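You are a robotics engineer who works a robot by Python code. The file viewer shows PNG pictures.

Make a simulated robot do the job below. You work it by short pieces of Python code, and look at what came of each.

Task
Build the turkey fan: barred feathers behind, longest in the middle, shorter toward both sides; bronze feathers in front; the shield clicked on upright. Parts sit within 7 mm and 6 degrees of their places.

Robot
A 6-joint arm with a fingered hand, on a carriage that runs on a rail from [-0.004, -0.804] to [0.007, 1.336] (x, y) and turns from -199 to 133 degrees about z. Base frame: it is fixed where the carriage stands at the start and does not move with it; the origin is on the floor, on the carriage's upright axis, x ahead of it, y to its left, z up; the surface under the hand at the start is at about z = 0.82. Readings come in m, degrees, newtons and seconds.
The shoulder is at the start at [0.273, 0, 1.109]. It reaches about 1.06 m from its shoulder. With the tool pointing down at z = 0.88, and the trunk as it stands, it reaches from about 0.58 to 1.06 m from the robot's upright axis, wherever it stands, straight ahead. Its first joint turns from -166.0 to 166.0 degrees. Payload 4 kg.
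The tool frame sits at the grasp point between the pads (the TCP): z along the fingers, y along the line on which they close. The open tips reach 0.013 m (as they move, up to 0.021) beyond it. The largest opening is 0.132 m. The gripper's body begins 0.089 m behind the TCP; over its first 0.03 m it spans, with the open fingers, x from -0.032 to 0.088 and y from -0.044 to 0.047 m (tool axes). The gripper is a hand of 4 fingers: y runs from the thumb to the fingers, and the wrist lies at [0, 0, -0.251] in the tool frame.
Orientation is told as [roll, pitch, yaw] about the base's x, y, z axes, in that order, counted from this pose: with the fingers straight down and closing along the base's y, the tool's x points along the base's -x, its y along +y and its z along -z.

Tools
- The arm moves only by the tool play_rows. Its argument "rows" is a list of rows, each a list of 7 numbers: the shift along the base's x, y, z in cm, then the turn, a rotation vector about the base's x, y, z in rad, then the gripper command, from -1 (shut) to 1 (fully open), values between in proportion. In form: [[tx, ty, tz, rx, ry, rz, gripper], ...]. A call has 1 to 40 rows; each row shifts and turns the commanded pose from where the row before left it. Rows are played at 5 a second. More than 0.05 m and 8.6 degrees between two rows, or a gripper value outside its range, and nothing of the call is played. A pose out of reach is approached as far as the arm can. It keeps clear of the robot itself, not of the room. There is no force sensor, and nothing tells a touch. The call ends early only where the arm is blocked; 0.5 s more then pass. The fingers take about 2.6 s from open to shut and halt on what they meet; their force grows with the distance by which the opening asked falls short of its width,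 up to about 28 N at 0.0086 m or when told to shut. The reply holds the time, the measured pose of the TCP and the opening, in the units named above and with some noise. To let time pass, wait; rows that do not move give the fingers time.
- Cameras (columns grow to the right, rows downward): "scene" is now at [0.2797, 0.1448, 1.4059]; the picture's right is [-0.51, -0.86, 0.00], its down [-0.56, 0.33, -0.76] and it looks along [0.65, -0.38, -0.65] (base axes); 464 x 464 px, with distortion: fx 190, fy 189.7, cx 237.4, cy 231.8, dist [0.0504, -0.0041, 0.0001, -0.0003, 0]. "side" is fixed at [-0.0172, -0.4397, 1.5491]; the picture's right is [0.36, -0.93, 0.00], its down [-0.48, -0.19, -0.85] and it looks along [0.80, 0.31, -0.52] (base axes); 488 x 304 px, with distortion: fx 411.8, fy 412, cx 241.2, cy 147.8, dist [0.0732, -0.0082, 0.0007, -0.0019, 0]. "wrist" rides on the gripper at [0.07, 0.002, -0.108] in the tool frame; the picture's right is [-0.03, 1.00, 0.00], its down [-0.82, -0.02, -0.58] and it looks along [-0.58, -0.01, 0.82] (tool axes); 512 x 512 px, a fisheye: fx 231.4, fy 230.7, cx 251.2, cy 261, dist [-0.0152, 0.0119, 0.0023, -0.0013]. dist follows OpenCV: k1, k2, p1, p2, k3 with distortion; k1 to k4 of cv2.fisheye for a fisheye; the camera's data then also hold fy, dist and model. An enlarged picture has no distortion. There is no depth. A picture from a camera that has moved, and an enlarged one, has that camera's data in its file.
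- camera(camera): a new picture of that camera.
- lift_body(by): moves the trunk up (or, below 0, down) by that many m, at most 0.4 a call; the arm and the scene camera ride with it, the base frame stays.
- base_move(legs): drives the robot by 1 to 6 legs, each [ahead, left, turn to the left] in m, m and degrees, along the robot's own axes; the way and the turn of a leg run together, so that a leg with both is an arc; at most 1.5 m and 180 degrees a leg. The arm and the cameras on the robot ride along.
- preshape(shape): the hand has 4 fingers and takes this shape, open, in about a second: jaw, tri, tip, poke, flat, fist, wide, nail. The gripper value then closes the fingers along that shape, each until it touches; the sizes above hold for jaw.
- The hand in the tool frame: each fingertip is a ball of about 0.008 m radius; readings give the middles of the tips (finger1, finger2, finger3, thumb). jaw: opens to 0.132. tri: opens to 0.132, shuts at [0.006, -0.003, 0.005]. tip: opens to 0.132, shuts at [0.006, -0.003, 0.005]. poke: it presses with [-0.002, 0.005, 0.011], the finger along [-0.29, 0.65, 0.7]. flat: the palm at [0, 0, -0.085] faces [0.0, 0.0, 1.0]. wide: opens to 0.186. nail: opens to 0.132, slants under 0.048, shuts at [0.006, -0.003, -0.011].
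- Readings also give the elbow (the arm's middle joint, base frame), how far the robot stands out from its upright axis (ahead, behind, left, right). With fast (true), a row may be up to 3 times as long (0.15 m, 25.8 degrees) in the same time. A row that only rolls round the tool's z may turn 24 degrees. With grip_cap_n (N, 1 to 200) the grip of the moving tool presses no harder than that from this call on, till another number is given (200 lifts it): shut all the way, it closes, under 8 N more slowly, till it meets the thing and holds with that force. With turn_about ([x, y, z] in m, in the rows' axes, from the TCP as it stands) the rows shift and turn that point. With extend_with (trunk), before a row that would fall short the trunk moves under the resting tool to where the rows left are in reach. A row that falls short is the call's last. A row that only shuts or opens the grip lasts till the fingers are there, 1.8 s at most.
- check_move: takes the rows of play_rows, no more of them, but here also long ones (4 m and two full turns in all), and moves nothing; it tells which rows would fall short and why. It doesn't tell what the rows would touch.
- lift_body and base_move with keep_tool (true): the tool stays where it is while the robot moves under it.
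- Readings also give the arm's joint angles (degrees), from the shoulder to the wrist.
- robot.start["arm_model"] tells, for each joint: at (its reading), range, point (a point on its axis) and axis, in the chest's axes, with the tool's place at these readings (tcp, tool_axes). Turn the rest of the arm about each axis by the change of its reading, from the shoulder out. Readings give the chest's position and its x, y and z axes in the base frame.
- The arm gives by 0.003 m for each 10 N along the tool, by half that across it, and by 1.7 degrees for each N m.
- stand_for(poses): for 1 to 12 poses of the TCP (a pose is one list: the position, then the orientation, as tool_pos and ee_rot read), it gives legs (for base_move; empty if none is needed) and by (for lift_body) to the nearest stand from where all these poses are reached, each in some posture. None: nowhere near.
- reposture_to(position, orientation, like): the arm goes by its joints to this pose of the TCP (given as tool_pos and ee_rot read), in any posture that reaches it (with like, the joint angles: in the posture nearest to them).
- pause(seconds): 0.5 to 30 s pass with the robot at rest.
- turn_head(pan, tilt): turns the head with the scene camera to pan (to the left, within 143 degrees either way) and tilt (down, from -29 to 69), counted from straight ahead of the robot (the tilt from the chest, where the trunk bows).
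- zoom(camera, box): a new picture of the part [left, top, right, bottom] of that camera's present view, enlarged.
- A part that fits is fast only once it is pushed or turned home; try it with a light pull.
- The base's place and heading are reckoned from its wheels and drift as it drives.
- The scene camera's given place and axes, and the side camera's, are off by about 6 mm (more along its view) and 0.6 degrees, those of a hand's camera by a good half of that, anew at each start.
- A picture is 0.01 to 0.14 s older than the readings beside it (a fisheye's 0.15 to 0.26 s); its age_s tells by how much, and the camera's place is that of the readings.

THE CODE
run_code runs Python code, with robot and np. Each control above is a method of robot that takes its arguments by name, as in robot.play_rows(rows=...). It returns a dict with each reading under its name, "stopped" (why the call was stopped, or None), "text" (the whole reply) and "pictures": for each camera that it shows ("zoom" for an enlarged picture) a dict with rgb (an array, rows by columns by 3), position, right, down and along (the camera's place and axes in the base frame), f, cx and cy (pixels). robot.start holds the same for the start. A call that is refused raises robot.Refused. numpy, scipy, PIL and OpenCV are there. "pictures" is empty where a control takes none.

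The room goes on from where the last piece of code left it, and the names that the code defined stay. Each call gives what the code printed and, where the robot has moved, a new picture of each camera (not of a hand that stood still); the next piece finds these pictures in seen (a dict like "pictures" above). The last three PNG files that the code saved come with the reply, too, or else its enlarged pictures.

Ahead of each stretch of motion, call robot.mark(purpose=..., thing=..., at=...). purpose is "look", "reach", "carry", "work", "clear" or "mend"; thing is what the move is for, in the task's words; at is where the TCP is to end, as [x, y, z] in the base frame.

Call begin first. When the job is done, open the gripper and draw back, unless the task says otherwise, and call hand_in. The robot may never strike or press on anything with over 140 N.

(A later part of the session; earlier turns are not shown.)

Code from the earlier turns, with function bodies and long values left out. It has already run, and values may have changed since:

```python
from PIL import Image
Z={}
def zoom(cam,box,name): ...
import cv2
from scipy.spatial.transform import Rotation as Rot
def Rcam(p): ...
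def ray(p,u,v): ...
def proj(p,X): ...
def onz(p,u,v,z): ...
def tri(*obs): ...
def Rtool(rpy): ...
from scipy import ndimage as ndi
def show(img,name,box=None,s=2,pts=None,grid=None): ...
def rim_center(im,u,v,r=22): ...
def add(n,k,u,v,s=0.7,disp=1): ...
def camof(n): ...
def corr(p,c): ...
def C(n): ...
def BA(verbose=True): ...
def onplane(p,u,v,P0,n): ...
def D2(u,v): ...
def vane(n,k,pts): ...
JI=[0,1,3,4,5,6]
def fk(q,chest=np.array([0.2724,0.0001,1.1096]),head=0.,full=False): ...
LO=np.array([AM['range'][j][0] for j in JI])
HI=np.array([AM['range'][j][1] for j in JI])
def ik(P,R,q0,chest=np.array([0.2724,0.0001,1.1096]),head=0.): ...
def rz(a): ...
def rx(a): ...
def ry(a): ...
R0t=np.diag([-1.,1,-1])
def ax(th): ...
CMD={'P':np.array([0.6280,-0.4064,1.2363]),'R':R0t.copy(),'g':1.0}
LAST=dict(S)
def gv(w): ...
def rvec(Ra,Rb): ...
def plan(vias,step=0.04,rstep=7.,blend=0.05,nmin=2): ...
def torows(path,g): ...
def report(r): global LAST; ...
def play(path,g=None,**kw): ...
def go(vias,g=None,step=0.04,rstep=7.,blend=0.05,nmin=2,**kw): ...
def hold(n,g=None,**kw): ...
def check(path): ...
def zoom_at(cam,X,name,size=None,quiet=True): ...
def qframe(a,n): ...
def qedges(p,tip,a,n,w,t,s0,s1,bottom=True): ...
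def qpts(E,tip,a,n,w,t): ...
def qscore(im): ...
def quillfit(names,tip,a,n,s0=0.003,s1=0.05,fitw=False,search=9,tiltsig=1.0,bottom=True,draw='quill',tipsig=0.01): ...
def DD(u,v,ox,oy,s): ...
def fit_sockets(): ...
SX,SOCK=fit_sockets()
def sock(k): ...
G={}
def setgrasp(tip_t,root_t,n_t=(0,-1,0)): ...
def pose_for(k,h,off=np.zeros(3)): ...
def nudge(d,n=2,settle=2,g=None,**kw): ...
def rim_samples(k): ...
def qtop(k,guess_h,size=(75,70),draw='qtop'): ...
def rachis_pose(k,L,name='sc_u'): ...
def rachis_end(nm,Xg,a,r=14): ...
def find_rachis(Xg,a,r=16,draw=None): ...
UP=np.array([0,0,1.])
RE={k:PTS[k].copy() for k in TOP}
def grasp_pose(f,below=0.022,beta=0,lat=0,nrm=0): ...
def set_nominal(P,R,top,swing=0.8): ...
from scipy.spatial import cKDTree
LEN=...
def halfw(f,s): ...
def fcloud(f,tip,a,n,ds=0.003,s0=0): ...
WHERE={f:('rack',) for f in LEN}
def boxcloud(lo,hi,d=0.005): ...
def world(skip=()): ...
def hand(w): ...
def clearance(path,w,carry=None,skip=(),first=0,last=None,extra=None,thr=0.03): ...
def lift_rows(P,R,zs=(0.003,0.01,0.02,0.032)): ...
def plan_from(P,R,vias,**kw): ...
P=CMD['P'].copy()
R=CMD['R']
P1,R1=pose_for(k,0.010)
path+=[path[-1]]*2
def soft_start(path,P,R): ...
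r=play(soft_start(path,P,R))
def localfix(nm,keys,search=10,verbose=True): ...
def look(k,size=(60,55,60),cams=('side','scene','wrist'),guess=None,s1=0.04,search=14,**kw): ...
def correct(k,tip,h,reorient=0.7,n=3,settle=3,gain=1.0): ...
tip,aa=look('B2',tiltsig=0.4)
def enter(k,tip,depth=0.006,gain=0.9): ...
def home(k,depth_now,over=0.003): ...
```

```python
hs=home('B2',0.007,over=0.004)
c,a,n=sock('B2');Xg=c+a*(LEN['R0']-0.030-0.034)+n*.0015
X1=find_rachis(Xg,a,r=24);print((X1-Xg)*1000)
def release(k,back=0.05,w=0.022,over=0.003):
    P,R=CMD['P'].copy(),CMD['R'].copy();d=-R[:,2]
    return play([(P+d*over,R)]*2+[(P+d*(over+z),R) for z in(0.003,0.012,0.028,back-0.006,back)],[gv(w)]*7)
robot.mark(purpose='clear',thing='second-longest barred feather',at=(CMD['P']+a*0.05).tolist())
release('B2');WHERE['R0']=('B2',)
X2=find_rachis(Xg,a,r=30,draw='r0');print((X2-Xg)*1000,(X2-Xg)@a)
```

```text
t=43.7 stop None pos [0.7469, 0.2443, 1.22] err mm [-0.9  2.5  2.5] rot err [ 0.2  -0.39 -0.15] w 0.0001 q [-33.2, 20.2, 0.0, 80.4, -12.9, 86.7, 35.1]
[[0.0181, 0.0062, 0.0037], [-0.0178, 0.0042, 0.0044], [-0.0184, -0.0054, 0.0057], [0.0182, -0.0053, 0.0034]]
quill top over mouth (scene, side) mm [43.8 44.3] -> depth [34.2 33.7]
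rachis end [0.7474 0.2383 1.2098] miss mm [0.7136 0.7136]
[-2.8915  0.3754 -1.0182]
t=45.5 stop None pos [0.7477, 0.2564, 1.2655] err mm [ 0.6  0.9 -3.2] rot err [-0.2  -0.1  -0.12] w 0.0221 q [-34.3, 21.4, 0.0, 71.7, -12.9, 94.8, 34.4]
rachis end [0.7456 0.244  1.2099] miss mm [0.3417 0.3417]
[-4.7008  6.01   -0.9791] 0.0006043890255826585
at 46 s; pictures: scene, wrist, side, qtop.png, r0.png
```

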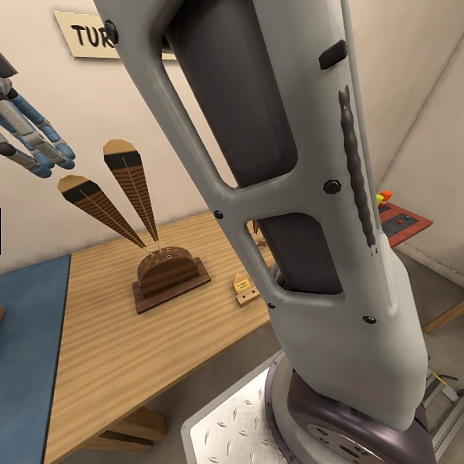

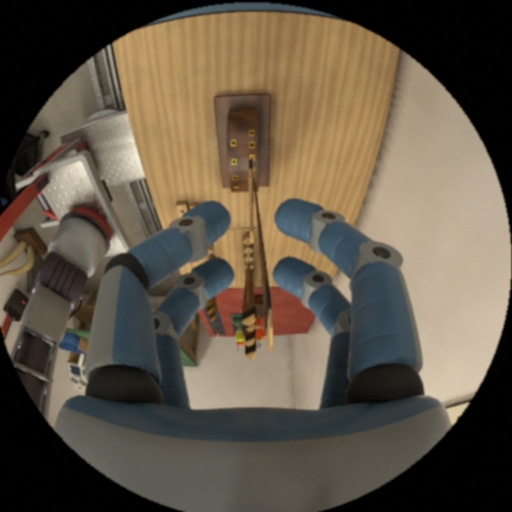

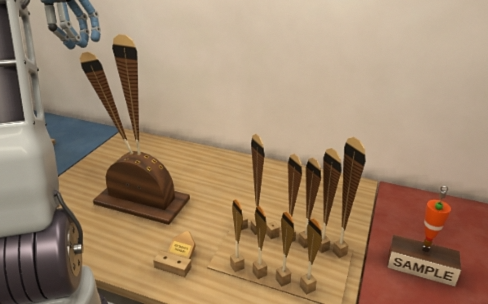

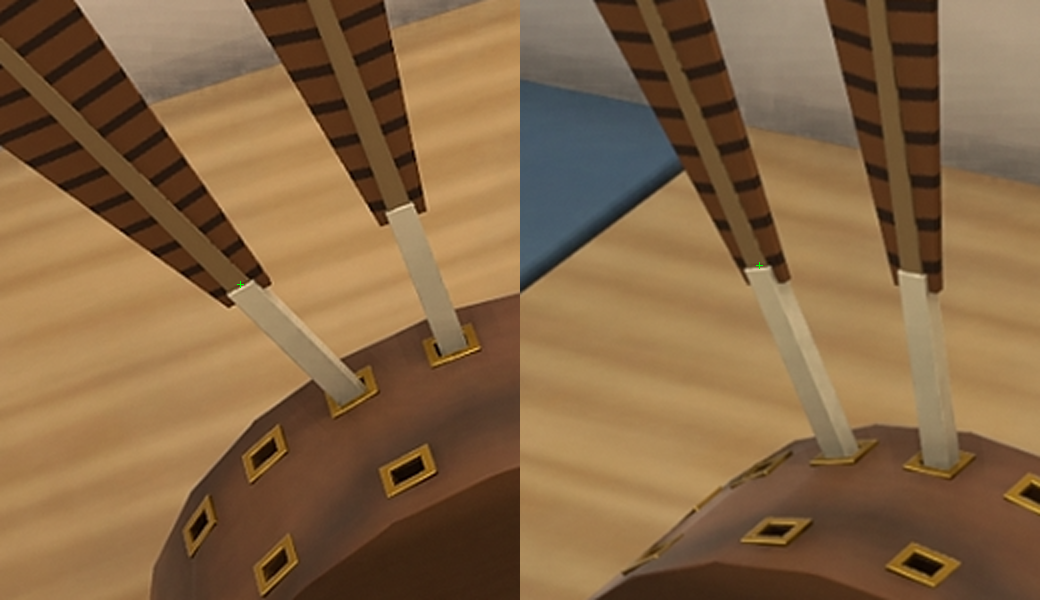

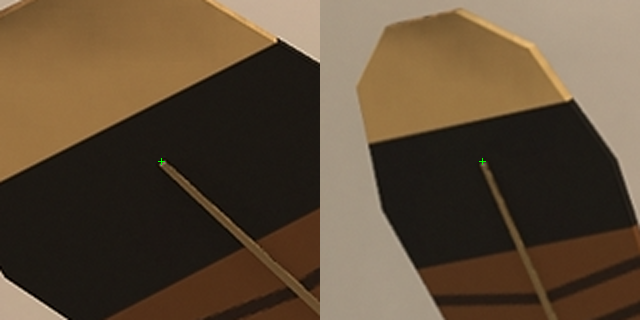

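```python
Rmid=rz(-90)@R0t
def pick(f,vias,blend,below=0.027,beta=0,lat=0,nrm=0,w=0.024,w2=0.018,thing='barred feather',dry=False,swing=0.4):
    Pg,Rg,top=grasp_pose(f,below=below,beta=beta,lat=lat,nrm=nrm);d=-Rg[:,2]
    path=plan(vias+[(Pg+d*0.075,Rg),(Pg+d*0.025,Rg)],blend=list(blend)+[0.04],step=0.04)
    path+=[(Pg+d*z,Rg) for z in(0.014,0.005,0)]
    o=clearance(path[:-4],w,thr=0.02);o2=clearance(path,w2,first=len(path)-4,skip=(f,),thr=0.02)
    if dry or min([v[0] for v in o.values()]+[1])<0.004 or min([v[0] for v in o2.values()]+[1])<0.0005: print('not played');return None
    robot.mark(purpose='reach',thing=thing,at=Pg.tolist())
    r=play(path,[gv(w)]*(len(path)-5)+[gv(w2)]*5)
    if r['stopped']: return None
    r=hold(1,-1);print(r['fingertips'],r['width'])
    set_nominal(Pg,Rg,top,swing=swing)
    zoom_at('scene',Pg,'sc_u');zoom_at('side',Pg,'sd_u');
    Image.fromarray(np.hstack([Z['sc_u']['rgb'][78:386],Z['sd_u']['rgb']])).save('grasp.png');return r
pick('R1',[(np.array([0.747,0.245,1.335]),rx(-8)@Rmid),(np.array([0.742,0.03,1.33]),rz(-14)@Rmid)],[0.04,0.06],thing='mid-length barred feather');
```

```text
rows 16 clearances mm {'hand-R1': (np.float64(15.6), 15)}
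rows 20 clearances mm {}
t=49.9 stop None pos [0.7338, -0.1904, 1.0832] err mm [ 2.  -1.4 -1.7] rot err [-0.08  0.06  0.1 ] w 0.0167 q [22.5, 16.8, 0.0, 105.9, -0.1, 57.3, 17.8]
t=51.0 stop None pos [0.7338, -0.1903, 1.0834] err mm [ 2.  -1.3 -1.5] rot err [-0.08  0.06  0.2 ] w 0.0 q [22.5, 16.7, 0.0, 105.9, -0.1, 57.4, 17.7]
[[0.0173, 0.0071, 0.0046], [-0.0187, 0.0062, 0.0053], [-0.0182, -0.0071, 0.0048], [0.018, -0.005, 0.0045]] 0.0
at 51 s; pictures: scene, wrist, side, grasp.png
```

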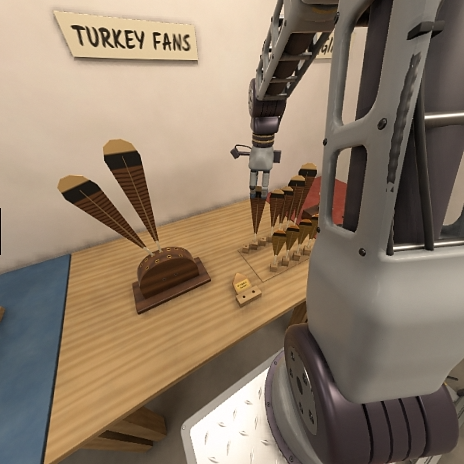

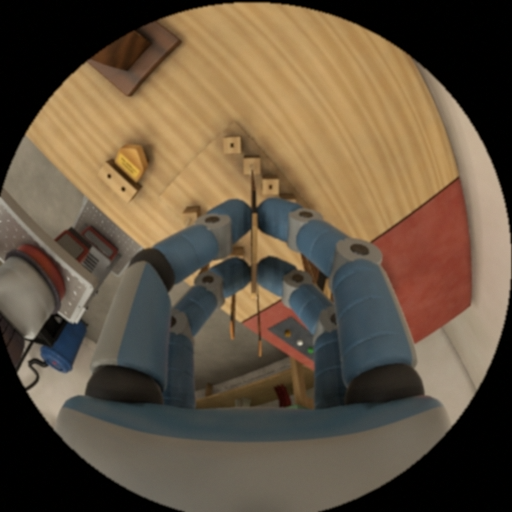

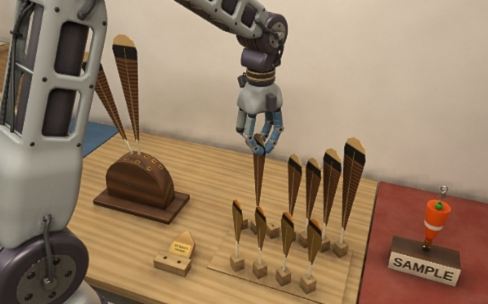

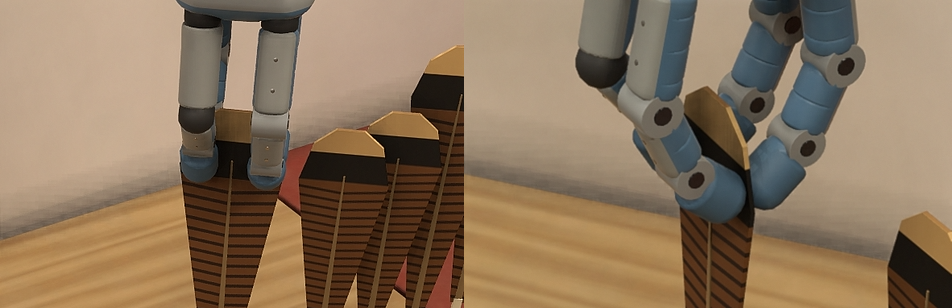

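```python
def carry(f,k,vias,blend,thing='barred feather',h=0.009,dry=False,lift=0.07):
    P=CMD['P'].copy();R=CMD['R'];P1,R1=pose_for(k,h);c,a,n=sock(k)
    path=plan([(P+UP*lift,R)]+vias+[(P1+a*0.014,R1),(P1,R1)],blend=[0.03]+list(blend)+[0.012],step=0.035)
    path=soft_start(path,P,R)+[path[-1]]*3
    o=clearance(path,0.0,f,skip=('hold'+f,),thr=0.02)
    if dry or min([v[0] for v in o.values()]+[1])<0.005: print('not played');return None
    robot.mark(purpose='carry',thing=thing,at=P1.tolist())
    r=play(path);print(r['fingertips']);return r
R=CMD['R']
r=carry('R1','B1',[(np.array([0.825,-0.06,1.25]),rz(22)@R),pose_for('B1',0.03,off=np.array([0.088,-0.015,0.01]))],[0.07,0.05],thing='mid-length barred feather')
if r: tip,aa=look('B1',tiltsig=0.7,search=22)
```

```text
rows 27 clearances mm {'part-base': (np.float64(9.3), 23), 'part-R0': (np.float64(19.6), 23)}
t=56.5 stop None pos [0.7513, 0.3251, 1.1891] err mm [-0.5 -1.4  0. ] rot err [ 0.1  -0.17 -0.15] w 0.0 q [-43.4, 35.5, 0.0, 64.2, -21.9, 100.7, 43.6]
[[0.018, 0.0058, 0.0047], [-0.018, 0.0049, 0.0042], [-0.0179, -0.006, 0.0043], [0.0196, -0.0039, 0.0048]]
sd_t rims 5 shift [-0.04  0.22] score 39 | sc_t rims 8 shift [-5.69 -2.08] score 0 | wr_t rims 6 shift [  6.89 -16.7 ] score 48 | 
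quill tip [0.7503 0.1997 0.9724] axis [0.0095 0.4943 0.8693] w,t 0.0059 0.0041 n [34, 0, 29] rms px 0.58
tip rel socket mm: height 11.62  front 1.34  side -1.42  tilt deg front -0.42 side -0.38  b= [ 0.    0.87 -0.5 ]
tip in tool(cmd) [-0.0014 -0.0027  0.2511]
at 57 s; pictures: scene, wrist, side, quill.png
```

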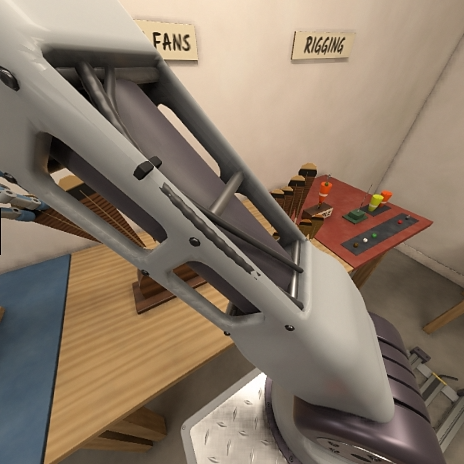

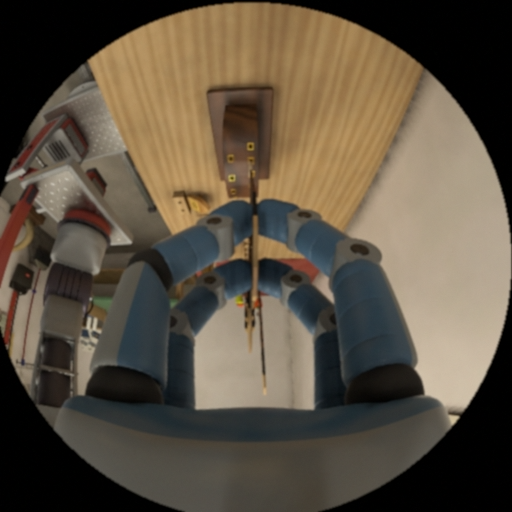

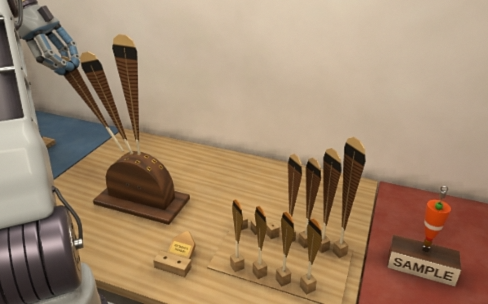

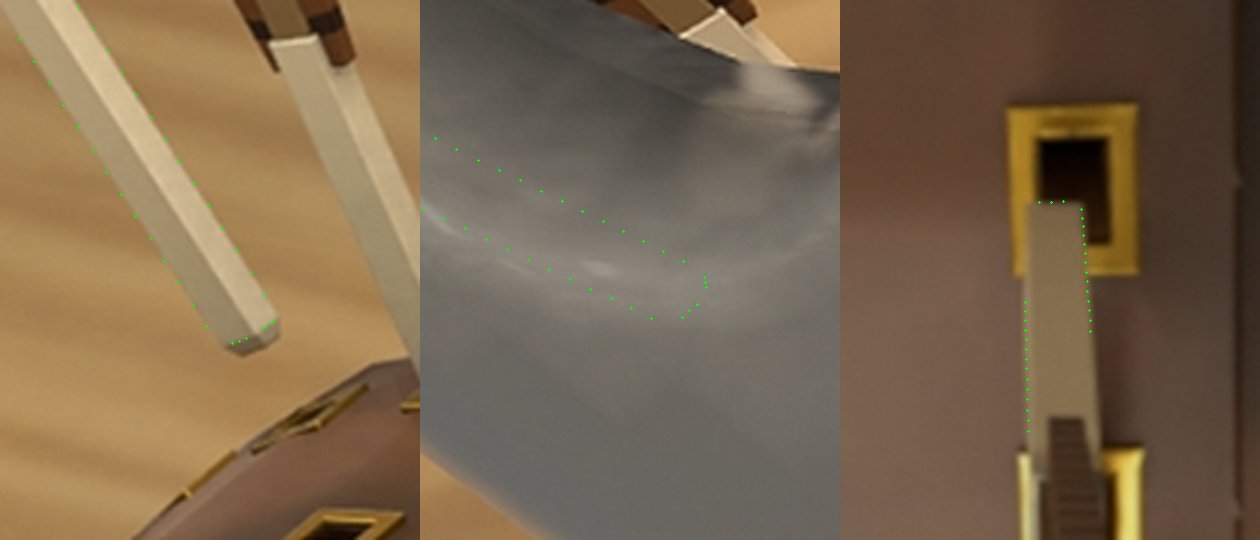

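```python
correct('B1',tip,0.0035)
tip,aa=look('B1',cams=('side','wrist'),tiltsig=0.4)
```

```text
misalignment deg 0.45
t=57.8 stop None pos [0.7537, 0.3245, 1.1799] err mm [ 0.6  0.8 -1.5] rot err [ 0.1  -0.17 -0.15] w 0.0 q [-43.2, 35.7, 0.0, 65.1, -21.9, 99.6, 43.8]
sd_t rims 5 shift [-0.02  0.23] score 39 | wr_t rims 5 shift [ -0.58 -17.33] score 49 | 
quill tip [0.7523 0.1984 0.9638] axis [0.0048 0.4894 0.872 ] w,t 0.0059 0.0042 n [33, 31] rms px 0.57
tip rel socket mm: height 3.59  front -0.60  side 1.72  tilt deg front -0.15 side -0.70  b= [ 0.    0.87 -0.5 ]
tip in tool(cmd) [ 0.0003 -0.0021  0.251 ]
at 58 s; pictures: scene, wrist, side, quill.png
```

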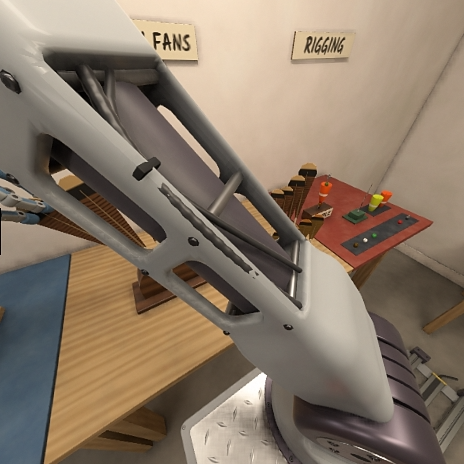

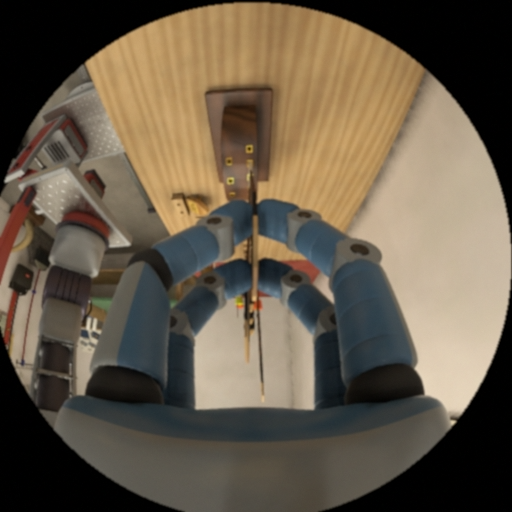

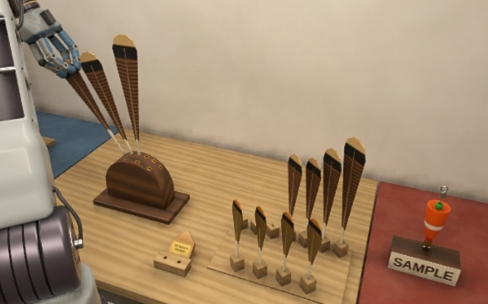

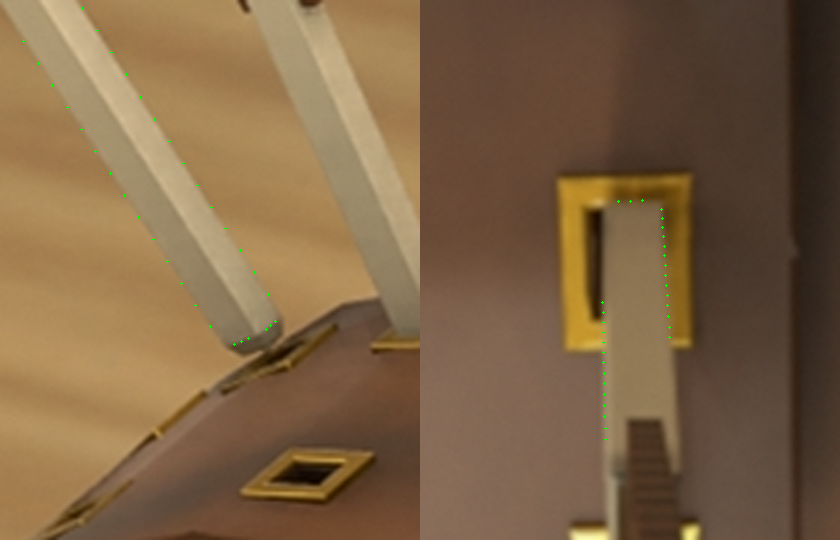

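```python
correct('B1',tip,0.003,reorient=5,n=1,gain=0.7)
tip,aa=look('B1',cams=('side','wrist'),tiltsig=0.4)
```

```text
misalignment deg 0.18
t=58.8 stop None pos [0.7544, 0.3226, 1.1802] err mm [ 1.7  0.3 -1.2] rot err [ 0.1  -0.17 -0.15] w 0.0 q [-43.1, 35.5, 0.0, 65.6, -21.9, 99.3, 43.7]
sd_t rims 5 shift [-0.04  0.22] score 39 | wr_t rims 5 shift [  4.4  -23.46] score 49 | 
quill tip [0.7522 0.1962 0.9639] axis [0.0069 0.4934 0.8698] w,t 0.0059 0.0041 n [33, 31] rms px 0.58
tip rel socket mm: height 2.51  front -0.54  side -0.26  tilt deg front -0.27 side -0.43  b= [ 0.    0.87 -0.5 ]
tip in tool(cmd) [-0.0005 -0.0017  0.2515]
at 59 s; pictures: scene, wrist, side, quill.png
```

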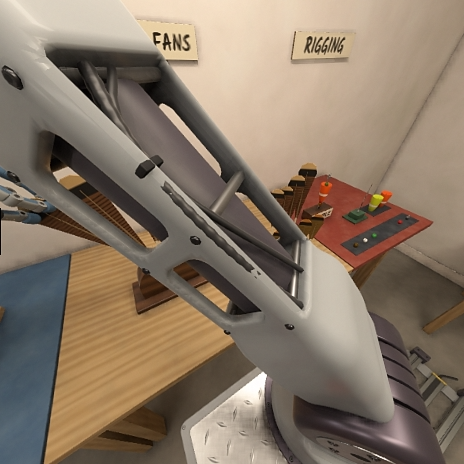

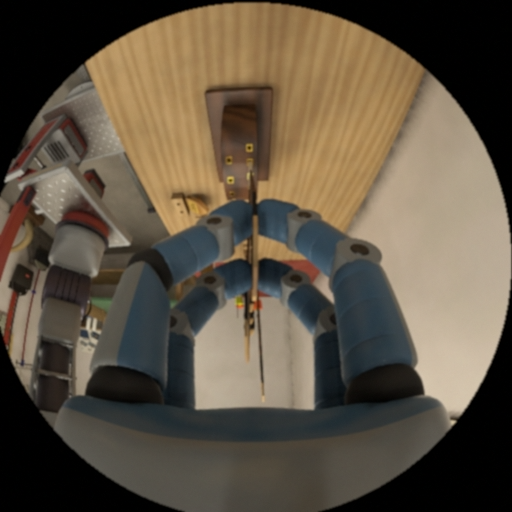

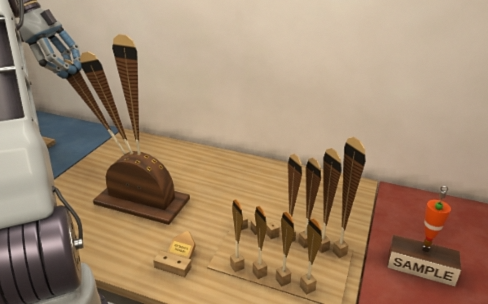

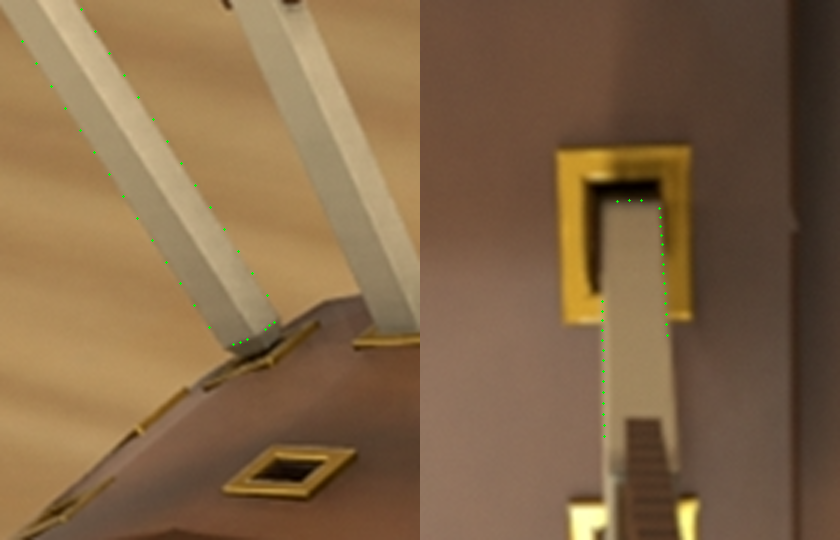

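```python
def insert(k,tip,thing,gain=0.6,cam=1,over=0.003):
    robot.mark(purpose='work',thing=thing,at=(CMD['P']-sock(k)[1]*0.037).tolist())
    hs=enter(k,tip,gain=gain);d=0.078-hs[cam]
    if not 0.0045<d<0.010: print('NOT ENTERED?');return False
    hs=home(k,d,over=over);return abs(0.078-hs[cam]-0.034)<0.0015
ok=insert('B1',tip,'mid-length barred feather');print(ok)
```

```text
t=60.7 stop None pos [0.7531, 0.318, 1.1717] err mm [ 0.7 -0.2 -2.3] rot err [ 0.1  -0.17 -0.15] w 0.0 q [-42.8, 34.9, 0.0, 67.8, -21.9, 97.8, 44.1]
[[0.018, 0.0058, 0.0047], [-0.018, 0.0049, 0.0042], [-0.0179, -0.006, 0.0043], [0.0196, -0.0039, 0.0048]]
quill top over mouth (scene, side) mm [84.7 71. ] -> depth [-6.7  7. ]
t=62.8 stop None pos [0.7527, 0.3056, 1.1498] err mm [0.4 2.3 1.6] rot err [ 0.2  -0.26 -0.1 ] w 0.0 q [-41.9, 34.0, 0.0, 72.9, -22.1, 93.5, 44.9]
[[0.018, 0.0058, 0.0047], [-0.018, 0.0049, 0.0042], [-0.0179, -0.006, 0.0043], [0.0196, -0.0039, 0.0048]]
quill top over mouth (scene, side) mm [45.1 44.9] -> depth [32.9 33.1]
True
at 63 s; pictures: scene, wrist, side, qtop.png
```

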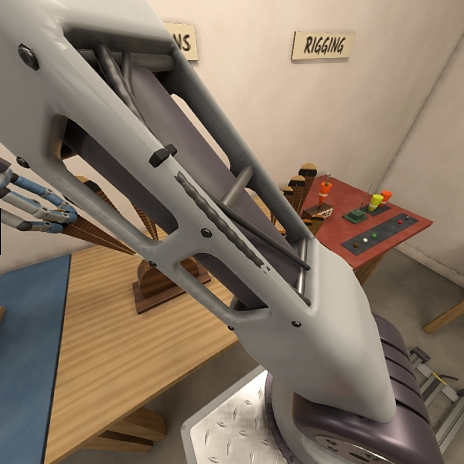

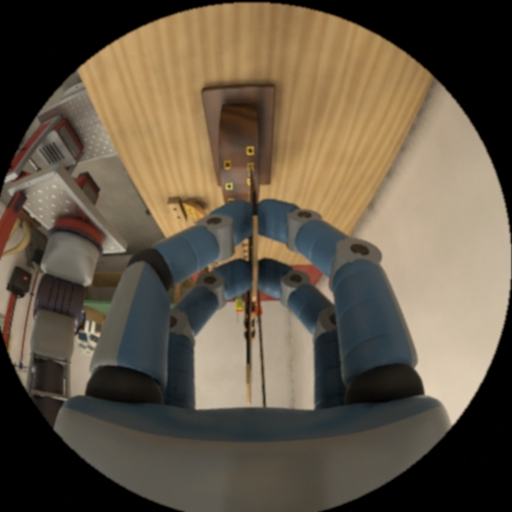

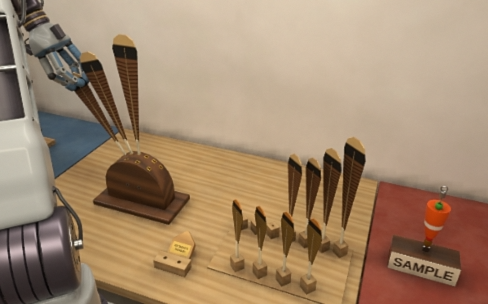

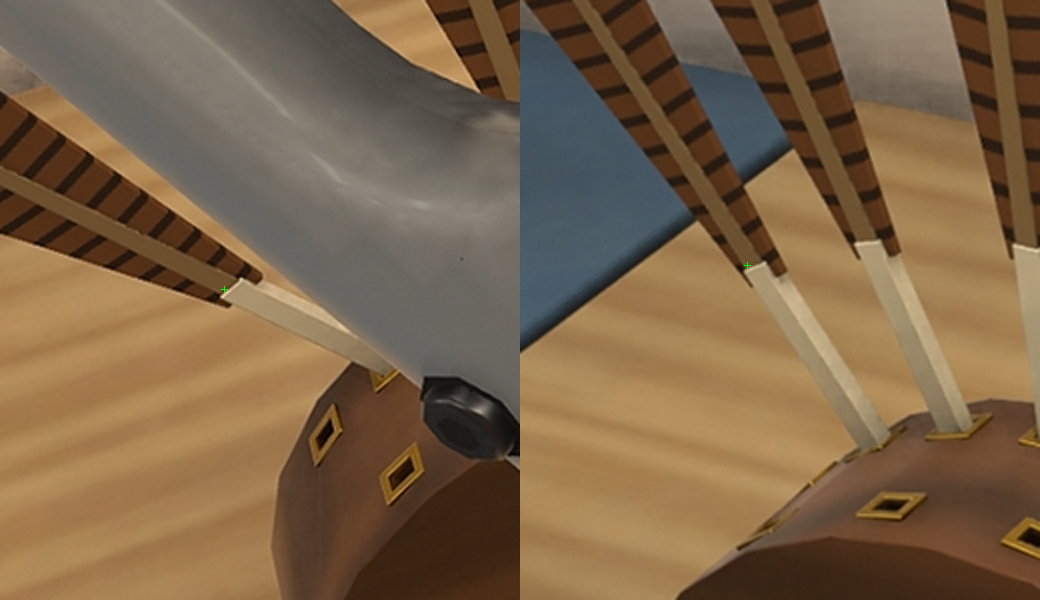

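```python
robot.mark(purpose='clear',thing='mid-length barred feather',at=(CMD['P']+sock('B1')[1]*0.055).tolist())
release('B1',back=0.055);WHERE['R1']=('B1',)
for f in('R3','R4','R5','R6'):
    X=find_rachis(RE[f],UP,r=10);print(f,(X-RE[f])*1000)
for beta in(25,30,35):
  for below,lat in((0.021,0.003),(0.023,0.003),(0.021,0.0045)):
    Pg,Rg,top=grasp_pose('R3',below=below,beta=beta,lat=lat);d=-Rg[:,2];print(beta,below,lat,end=' ')
    clearance([(Pg+d*z,Rg) for z in(0.05,0.03,0.014,0.005,0)],0.014,first=1,skip=('R3',),thr=0.02)
```

```text
t=64.6 stop None pos [0.7505, 0.3325, 1.1968] err mm [-1.5  0.2 -1.6] rot err [ 0.2  -0.17 -0.15] w 0.0232 q [-43.8, 36.2, 0.0, 61.9, -21.9, 102.4, 43.3]
rachis end [ 0.7344 -0.2751  1.0432] miss mm [0.0815 0.0815]
R3 [-0.1407  0.1527  0.3681]
rachis end [ 0.7343 -0.3169  1.0431] miss mm [0.1201 0.1201]
R4 [0.0632 0.0259 0.5327]
rachis end [ 0.7294 -0.3551  1.0776] miss mm [0.1832 0.1832]
R5 [-0.7986  0.0313  0.4806]
rachis end [ 0.7289 -0.397   1.1124] miss mm [0.2069 0.2069]
R6 [-0.4458  0.0922  0.276 ]
25 0.021 0.003 rows 5 clearances mm {'hand-R4': (np.float64(-4.6), 4)}
25 0.023 0.003 rows 5 clearances mm {'hand-R4': (np.float64(-5.2), 4)}
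25 0.021 0.0045 rows 5 clearances mm {'hand-R4': (np.float64(-3.6), 4)}
30 0.021 0.003 rows 5 clearances mm {'hand-R4': (np.float64(-3.3), 4)}
30 0.023 0.003 rows 5 clearances mm {'hand-R4': (np.float64(-4.1), 4)}
30 0.021 0.0045 rows 5 clearances mm {'hand-R4': (np.float64(-2.4), 4)}
35 0.021 0.003 rows 5 clearances mm {'hand-R4': (np.float64(-2.3), 4)}
35 0.023 0.003 rows 5 clearances mm {'hand-R4': (np.float64(-3.0), 4)}
35 0.021 0.0045 rows 5 clearances mm {'hand-R4': (np.float64(-1.3), 4)}
at 65 s; pictures: scene, wrist, side, 220_zoom.png, 222_zoom.png, 223_zoom.png
```

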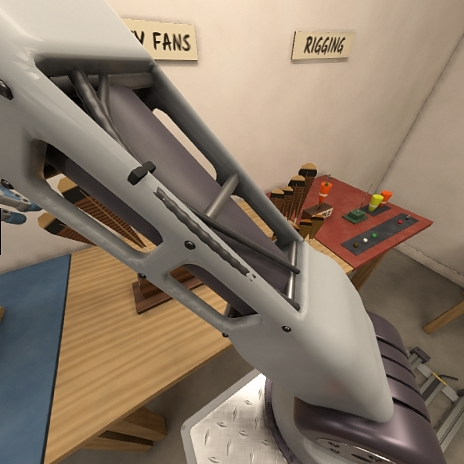

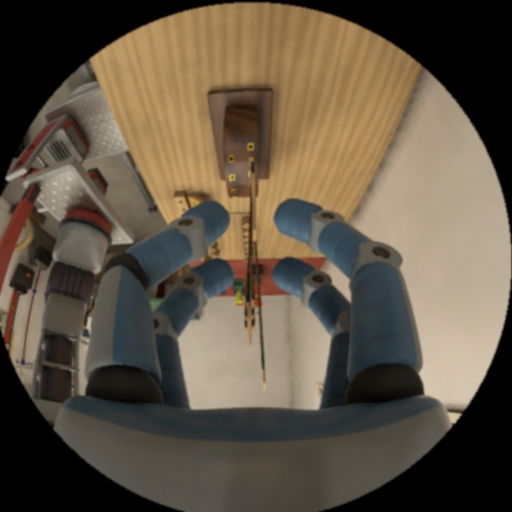

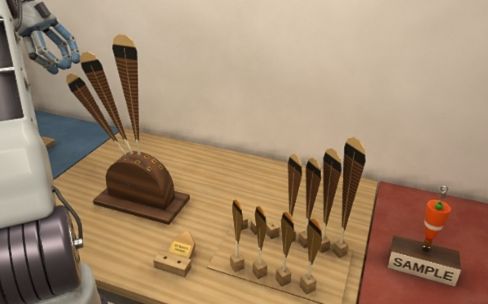

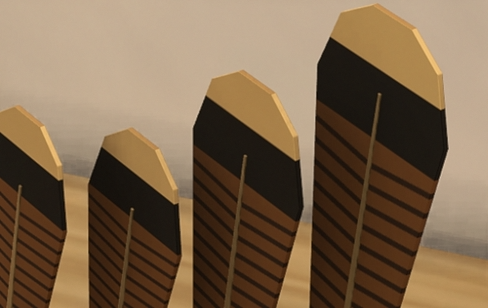

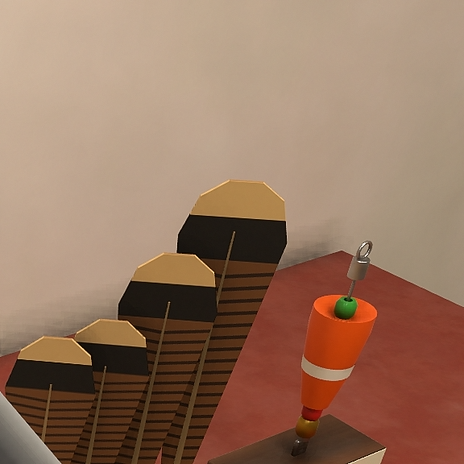

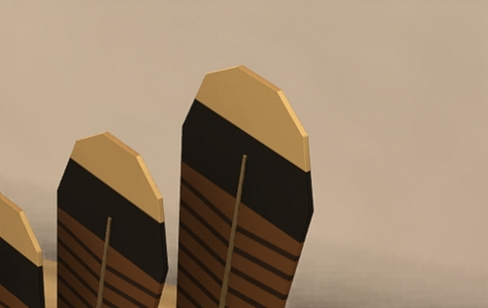

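```python
for beta in(40,45):
  for below,lat,nrm in((0.024,0.004,0),(0.022,0.005,0),(0.022,0.005,0.0015),(0.024,0.006,0.001)):
    Pg,Rg,top=grasp_pose('R3',below=below,beta=beta,lat=lat,nrm=nrm);d=-Rg[:,2];print(beta,below,lat,nrm,end=' ')
    clearance([(Pg+d*z,Rg) for z in(0.07,0.05,0.03,0.014,0.005,0)],0.014,first=1,skip=('R3',),thr=0.02)
print(ik(Pg,Rg,np.array([20,28,98,-26,65,33.])))
```

```text
40 0.024 0.004 0 rows 6 clearances mm {'hand-R4': (np.float64(-2.0), 5)}
40 0.022 0.005 0 rows 6 clearances mm {'hand-R4': (np.float64(-0.4), 5)}
40 0.022 0.005 0.0015 rows 6 clearances mm {'hand-R4': (np.float64(0.6), 5)}
40 0.024 0.006 0.001 rows 6 clearances mm {'hand-R4': (np.float64(-0.1), 5)}
45 0.024 0.004 0 rows 6 clearances mm {'hand-R4': (np.float64(-0.8), 5)}
45 0.022 0.005 0 rows 6 clearances mm {'hand-R4': (np.float64(0.5), 5)}
45 0.022 0.005 0.0015 rows 6 clearances mm {'hand-R4': (np.float64(1.7), 5)}
45 0.024 0.006 0.001 rows 6 clearances mm {'hand-R4': (np.float64(1.1), 5)}
(array([ 12.8798,  35.483 ,  92.9244, -39.6848,  79.3932,  44.9535]), np.float64(9.478949042903952e-16))
at 65 s; pictures: none, as the robot has not moved
```

```python
STAND={'chest':np.array([0.2724,0.0001,1.1096]),'head':0.}
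def qnow(): return np.array([LAST['joint angles'][j] for j in JI])
def armcheck(path,q=None,skip=(),verbose=True):
    W=world(skip=skip);allp=np.concatenate(list(W.values()));lab=np.concatenate([[k]*len(v) for k,v in W.items()]);T=cKDTree(allp)
    q=qnow() if q is None else q;worst=(1,None,None);Q=[];wall=1;tab=1
    for i,(P,R) in enumerate(path):
        q,e=ik(P,R,q,STAND['chest'],STAND['head']);Q.append(q);pts=fk(q,STAND['chest'],STAND['head'],True)[2]
        seg=np.concatenate([np.linspace(pts[1],pts[2],10),np.linspace(pts[2],pts[3],4),np.linspace(pts[3],pts[4],10),np.linspace(pts[4],pts[5],4)])
        d,j=T.query(seg);m=np.argmin(d)
        if d[m]-0.065<worst[0]: worst=(round(d[m]-0.065,3),lab[j[m]],i)
        wall=min(wall,1.06-seg[:,0].max()-0.065);s2=seg[seg[:,0]>0.41]
        if len(s2): tab=min(tab,s2[:,2].min()-0.065-0.824)
    Q=np.array(Q)
    if verbose: print('arm clearance',worst,'wall %.3f table %.3f'%(wall,tab),'limit margin',np.minimum(Q-LO,HI-Q).min(0).round(0),'max step',np.abs(np.diff(Q,axis=0)).max(0).round(0) if len(Q)>1 else '')
    return Q
Pg,Rg,top=grasp_pose('R3',below=0.022,beta=45,lat=0.005,nrm=0.0015);d=-Rg[:,2];R=CMD['R']
mid=lambda Ra,Rb,t:Rot.from_rotvec(rvec(Ra,Rb)*t).as_matrix()@Ra
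vias=[(np.array([0.835,0.325,1.225]),mid(R,Rg,0.1)),(np.array([0.84,0.05,1.215]),mid(R,Rg,0.5))]
path=plan(vias+[(Pg+d*0.075,Rg),(Pg+d*0.025,Rg)],blend=[0.05,0.08,0.04]);armcheck(path);check(path)
pick('R3',vias,[0.05,0.08],below=0.022,beta=45,lat=0.005,nrm=0.0015,w2=0.014,w=0.02,thing='short barred feather',dry=True);
```

```text
arm clearance (np.float64(0.071), np.str_('R2'), 11) wall 0.100 table 0.311 limit margin [121.  69.  33. 125.  -1. 128.] max step [ 3.  7. 14.  2.  7.  4.]
every row is in reach
fingertips at the last pose, as now bent (base frame): [[0.772, -0.262, 1.055], [0.755, -0.282, 1.08], [0.726, -0.257, 1.08], [0.743, -0.237, 1.054]]
rows 19 clearances mm {'hand-R3': (np.float64(17.5), 18)}
rows 23 clearances mm {'hand-R4': (np.float64(1.7), 22)}
not played
at 65 s; pictures: scene, wrist, side
```

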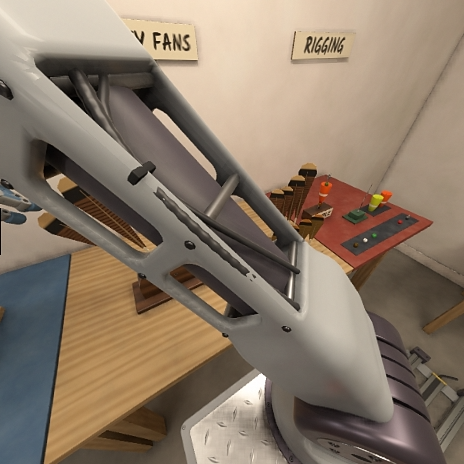

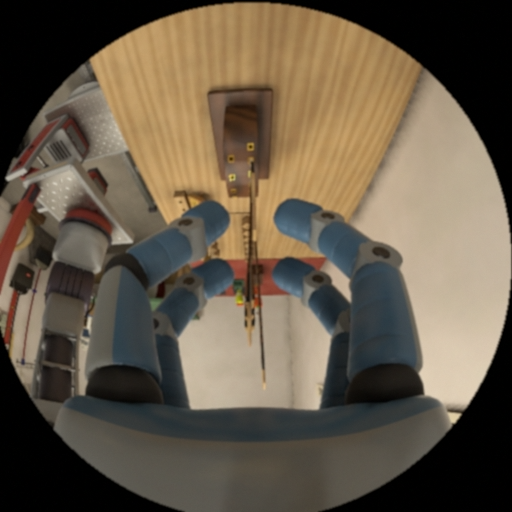

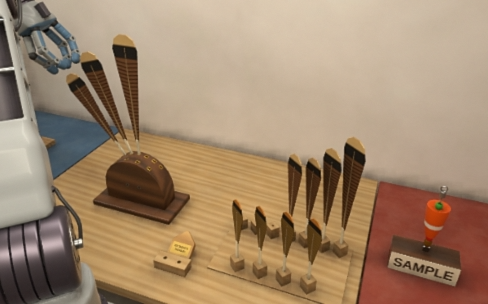

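```python
vias=[(np.array([0.752,0.275,1.315]),rx(-20)@Rmid),(np.array([0.765,0.07,1.335]),rz(-12)@rx(-18)@Rmid)]
path=plan(vias+[(Pg+d*0.075,Rg),(Pg+d*0.025,Rg)],blend=[0.06,0.07,0.04]);armcheck(path)
pick('R3',vias,[0.06,0.07],below=0.022,beta=45,lat=0.005,nrm=0.0015,w2=0.014,w=0.02,thing='short barred feather');
```

```text
arm clearance (np.float64(0.103), np.str_('R2'), 12) wall 0.113 table 0.311 limit margin [121.  83.  57. 125.   8. 128.] max step [4. 3. 3. 2. 3. 3.]
rows 20 clearances mm {'hand-R3': (np.float64(17.6), 19)}
rows 24 clearances mm {'hand-R4': (np.float64(1.7), 23)}
t=69.7 stop None pos [0.74, -0.2706, 1.0537] err mm [ 0.4 -1.4  0. ] rot err [ 0.24 -0.02  0.06] w 0.0137 q [13.1, 35.2, 0.0, 93.0, -39.6, 79.4, 44.5]
t=70.8 stop None pos [0.7404, -0.2702, 1.0541] err mm [ 0.8 -1.   0.4] rot err [ 0.24 -0.02  0.06] w 0.0 q [13.1, 35.1, 0.0, 93.0, -39.5, 79.4, 44.5]
[[0.0181, 0.0052, 0.0045], [-0.0182, 0.0047, 0.0045], [-0.0176, -0.0071, 0.0053], [0.0187, -0.0065, 0.005]] 0.0
at 71 s; pictures: scene, wrist, side, grasp.png
```

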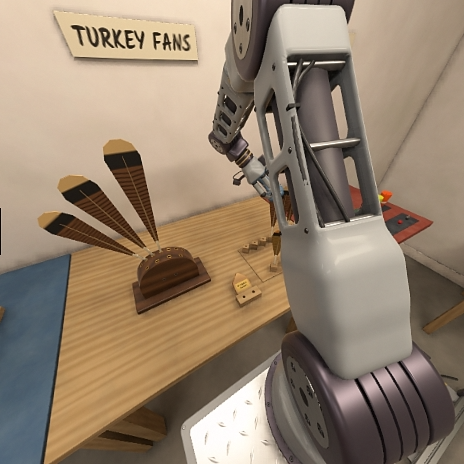

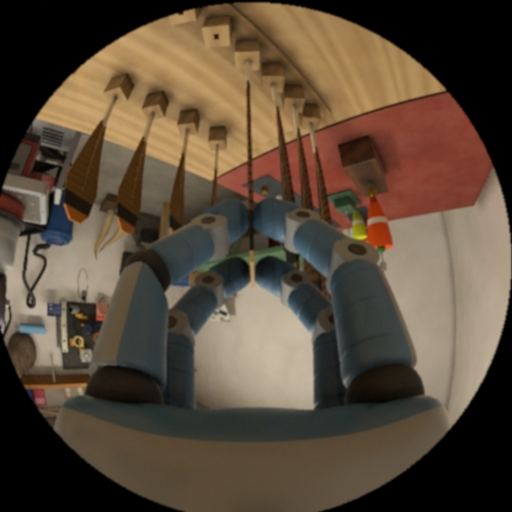

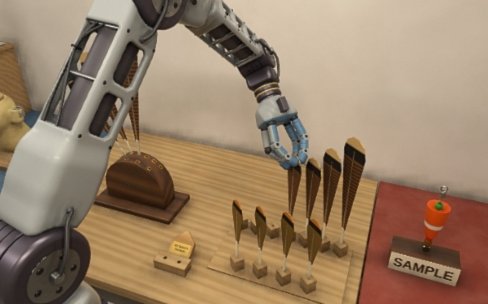

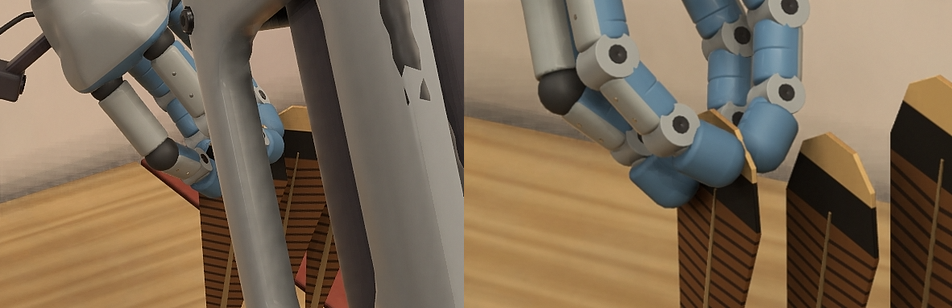

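```python
R=CMD['R'];P1,R1=pose_for('B6',0.009)
vias=[(np.array([0.765,-0.19,1.15]),mid(R,R1,0.45))]
path=plan([(CMD['P']+UP*0.07,R)]+vias+[(P1,R1)]);armcheck(path,skip=('R3',))
r=carry('R3','B6',vias,[0.06],thing='short barred feather')
if r: tip,aa=look('B6',tiltsig=0.7,search=22,size=(60,55,50))
```

```text
arm clearance (np.float64(0.129), np.str_('R2'), 11) wall 0.140 table 0.306 limit margin [151.  84.  41. 124.  31. 128.] max step [1. 4. 3. 5. 3. 6.]
rows 17 clearances mm {'hand-R4': (np.float64(7.5), 0), 'part-base': (np.float64(9.5), 13)}
t=74.4 stop None pos [0.7506, -0.0712, 1.1148] err mm [ 0.8 -0.1 -1.8] rot err [-0.1  -0.19 -0.04] w 0.0 q [8.5, 12.7, 0.0, 106.3, -0.1, 60.6, -7.9]
[[0.0181, 0.0052, 0.0045], [-0.0178, 0.0049, 0.0042], [-0.017, -0.0058, 0.004], [0.0186, -0.0057, 0.0033]]
sd_t rims 6 shift [0.01 0.54] score 53 | sc_t rims 6 shift [-0.07 -0.07] score 47 | wr_t rims 3 shift [  0.58 -15.32] score 55 | 
quill tip [0.7481 0.0833 0.9544] axis [ 0.0004 -0.707   0.7072] w,t 0.0058 0.004 n [31, 34, 28] rms px 0.40
tip rel socket mm: height 7.59  front 2.76  side 2.29  tilt deg front -0.20 side 0.01  b= [0.   0.71 0.71]
tip in tool(cmd) [ 0.1544 -0.0035  0.1622]
at 74 s; pictures: scene, wrist, side, quill.png
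```

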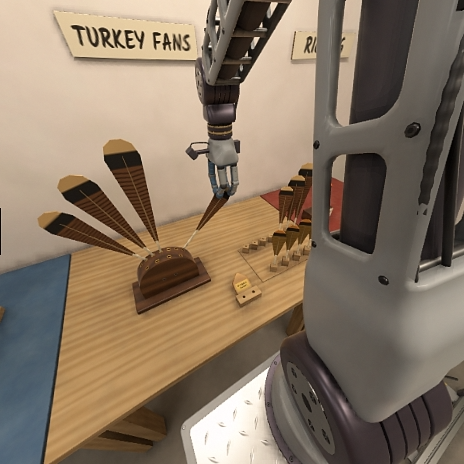

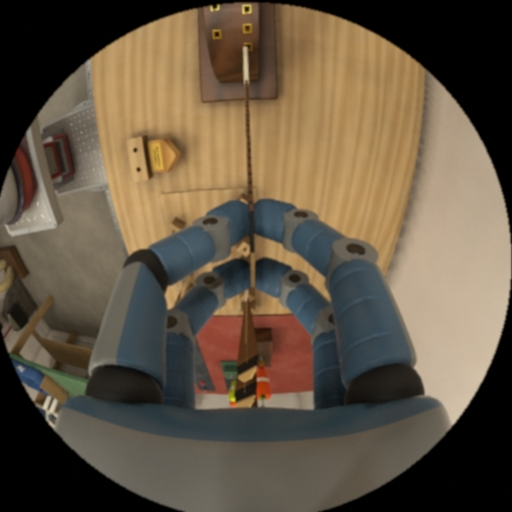

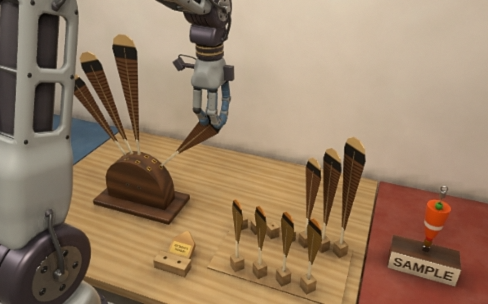

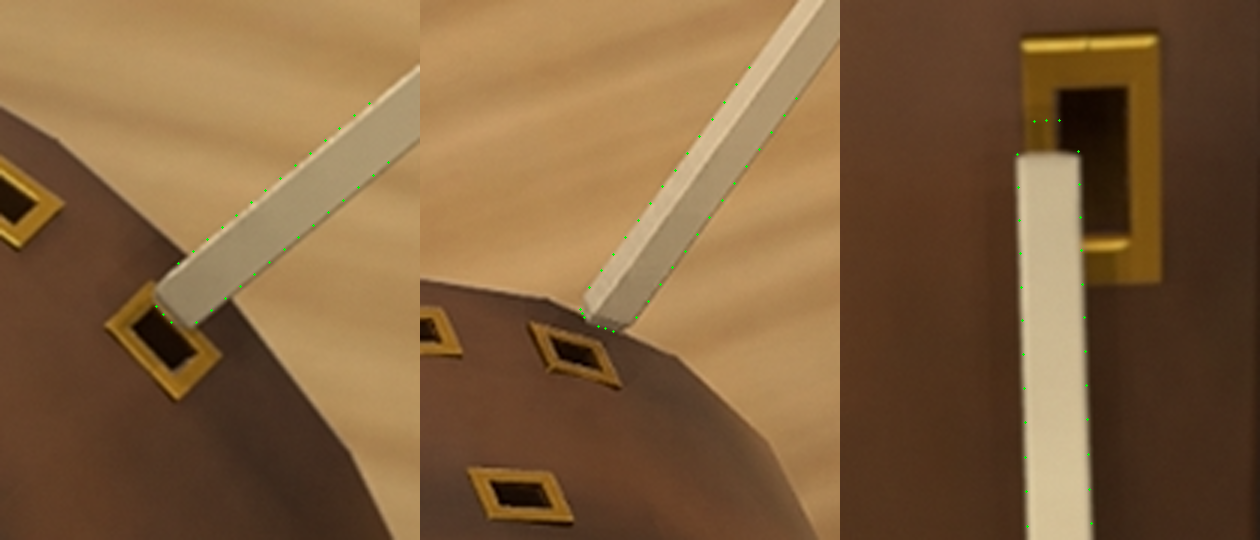

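```python
correct('B6',tip,0.003,gain=0.85)
tip,aa=look('B6',tiltsig=0.4,size=(60,55,50))
```

```text
misalignment deg 0.92
t=75.7 stop None pos [0.7502, -0.0686, 1.1136] err mm [ 0.8 -1.1  0. ] rot err [ 0.08  0.01 -0.14] w 0.0 q [8.0, 12.5, 0.0, 107.0, -0.3, 59.7, -6.8]
sd_t rims 5 shift [0.02 0.49] score 54 | sc_t rims 5 shift [ 0.   -0.06] score 50 | wr_t rims 2 shift [ 9.21 -8.16] score 60 | 
quill tip [0.7505 0.0858 0.9511] axis [-0.008  -0.7042  0.7099] w,t 0.0058 0.004 n [31, 34, 29] rms px 0.41
tip rel socket mm: height 3.49  front 0.34  side 1.74  tilt deg front 0.28 side 0.23  b= [0.   0.71 0.71]
tip in tool(cmd) [ 0.155  -0.0034  0.1609]
at 76 s; pictures: scene, wrist, side, quill.png
```

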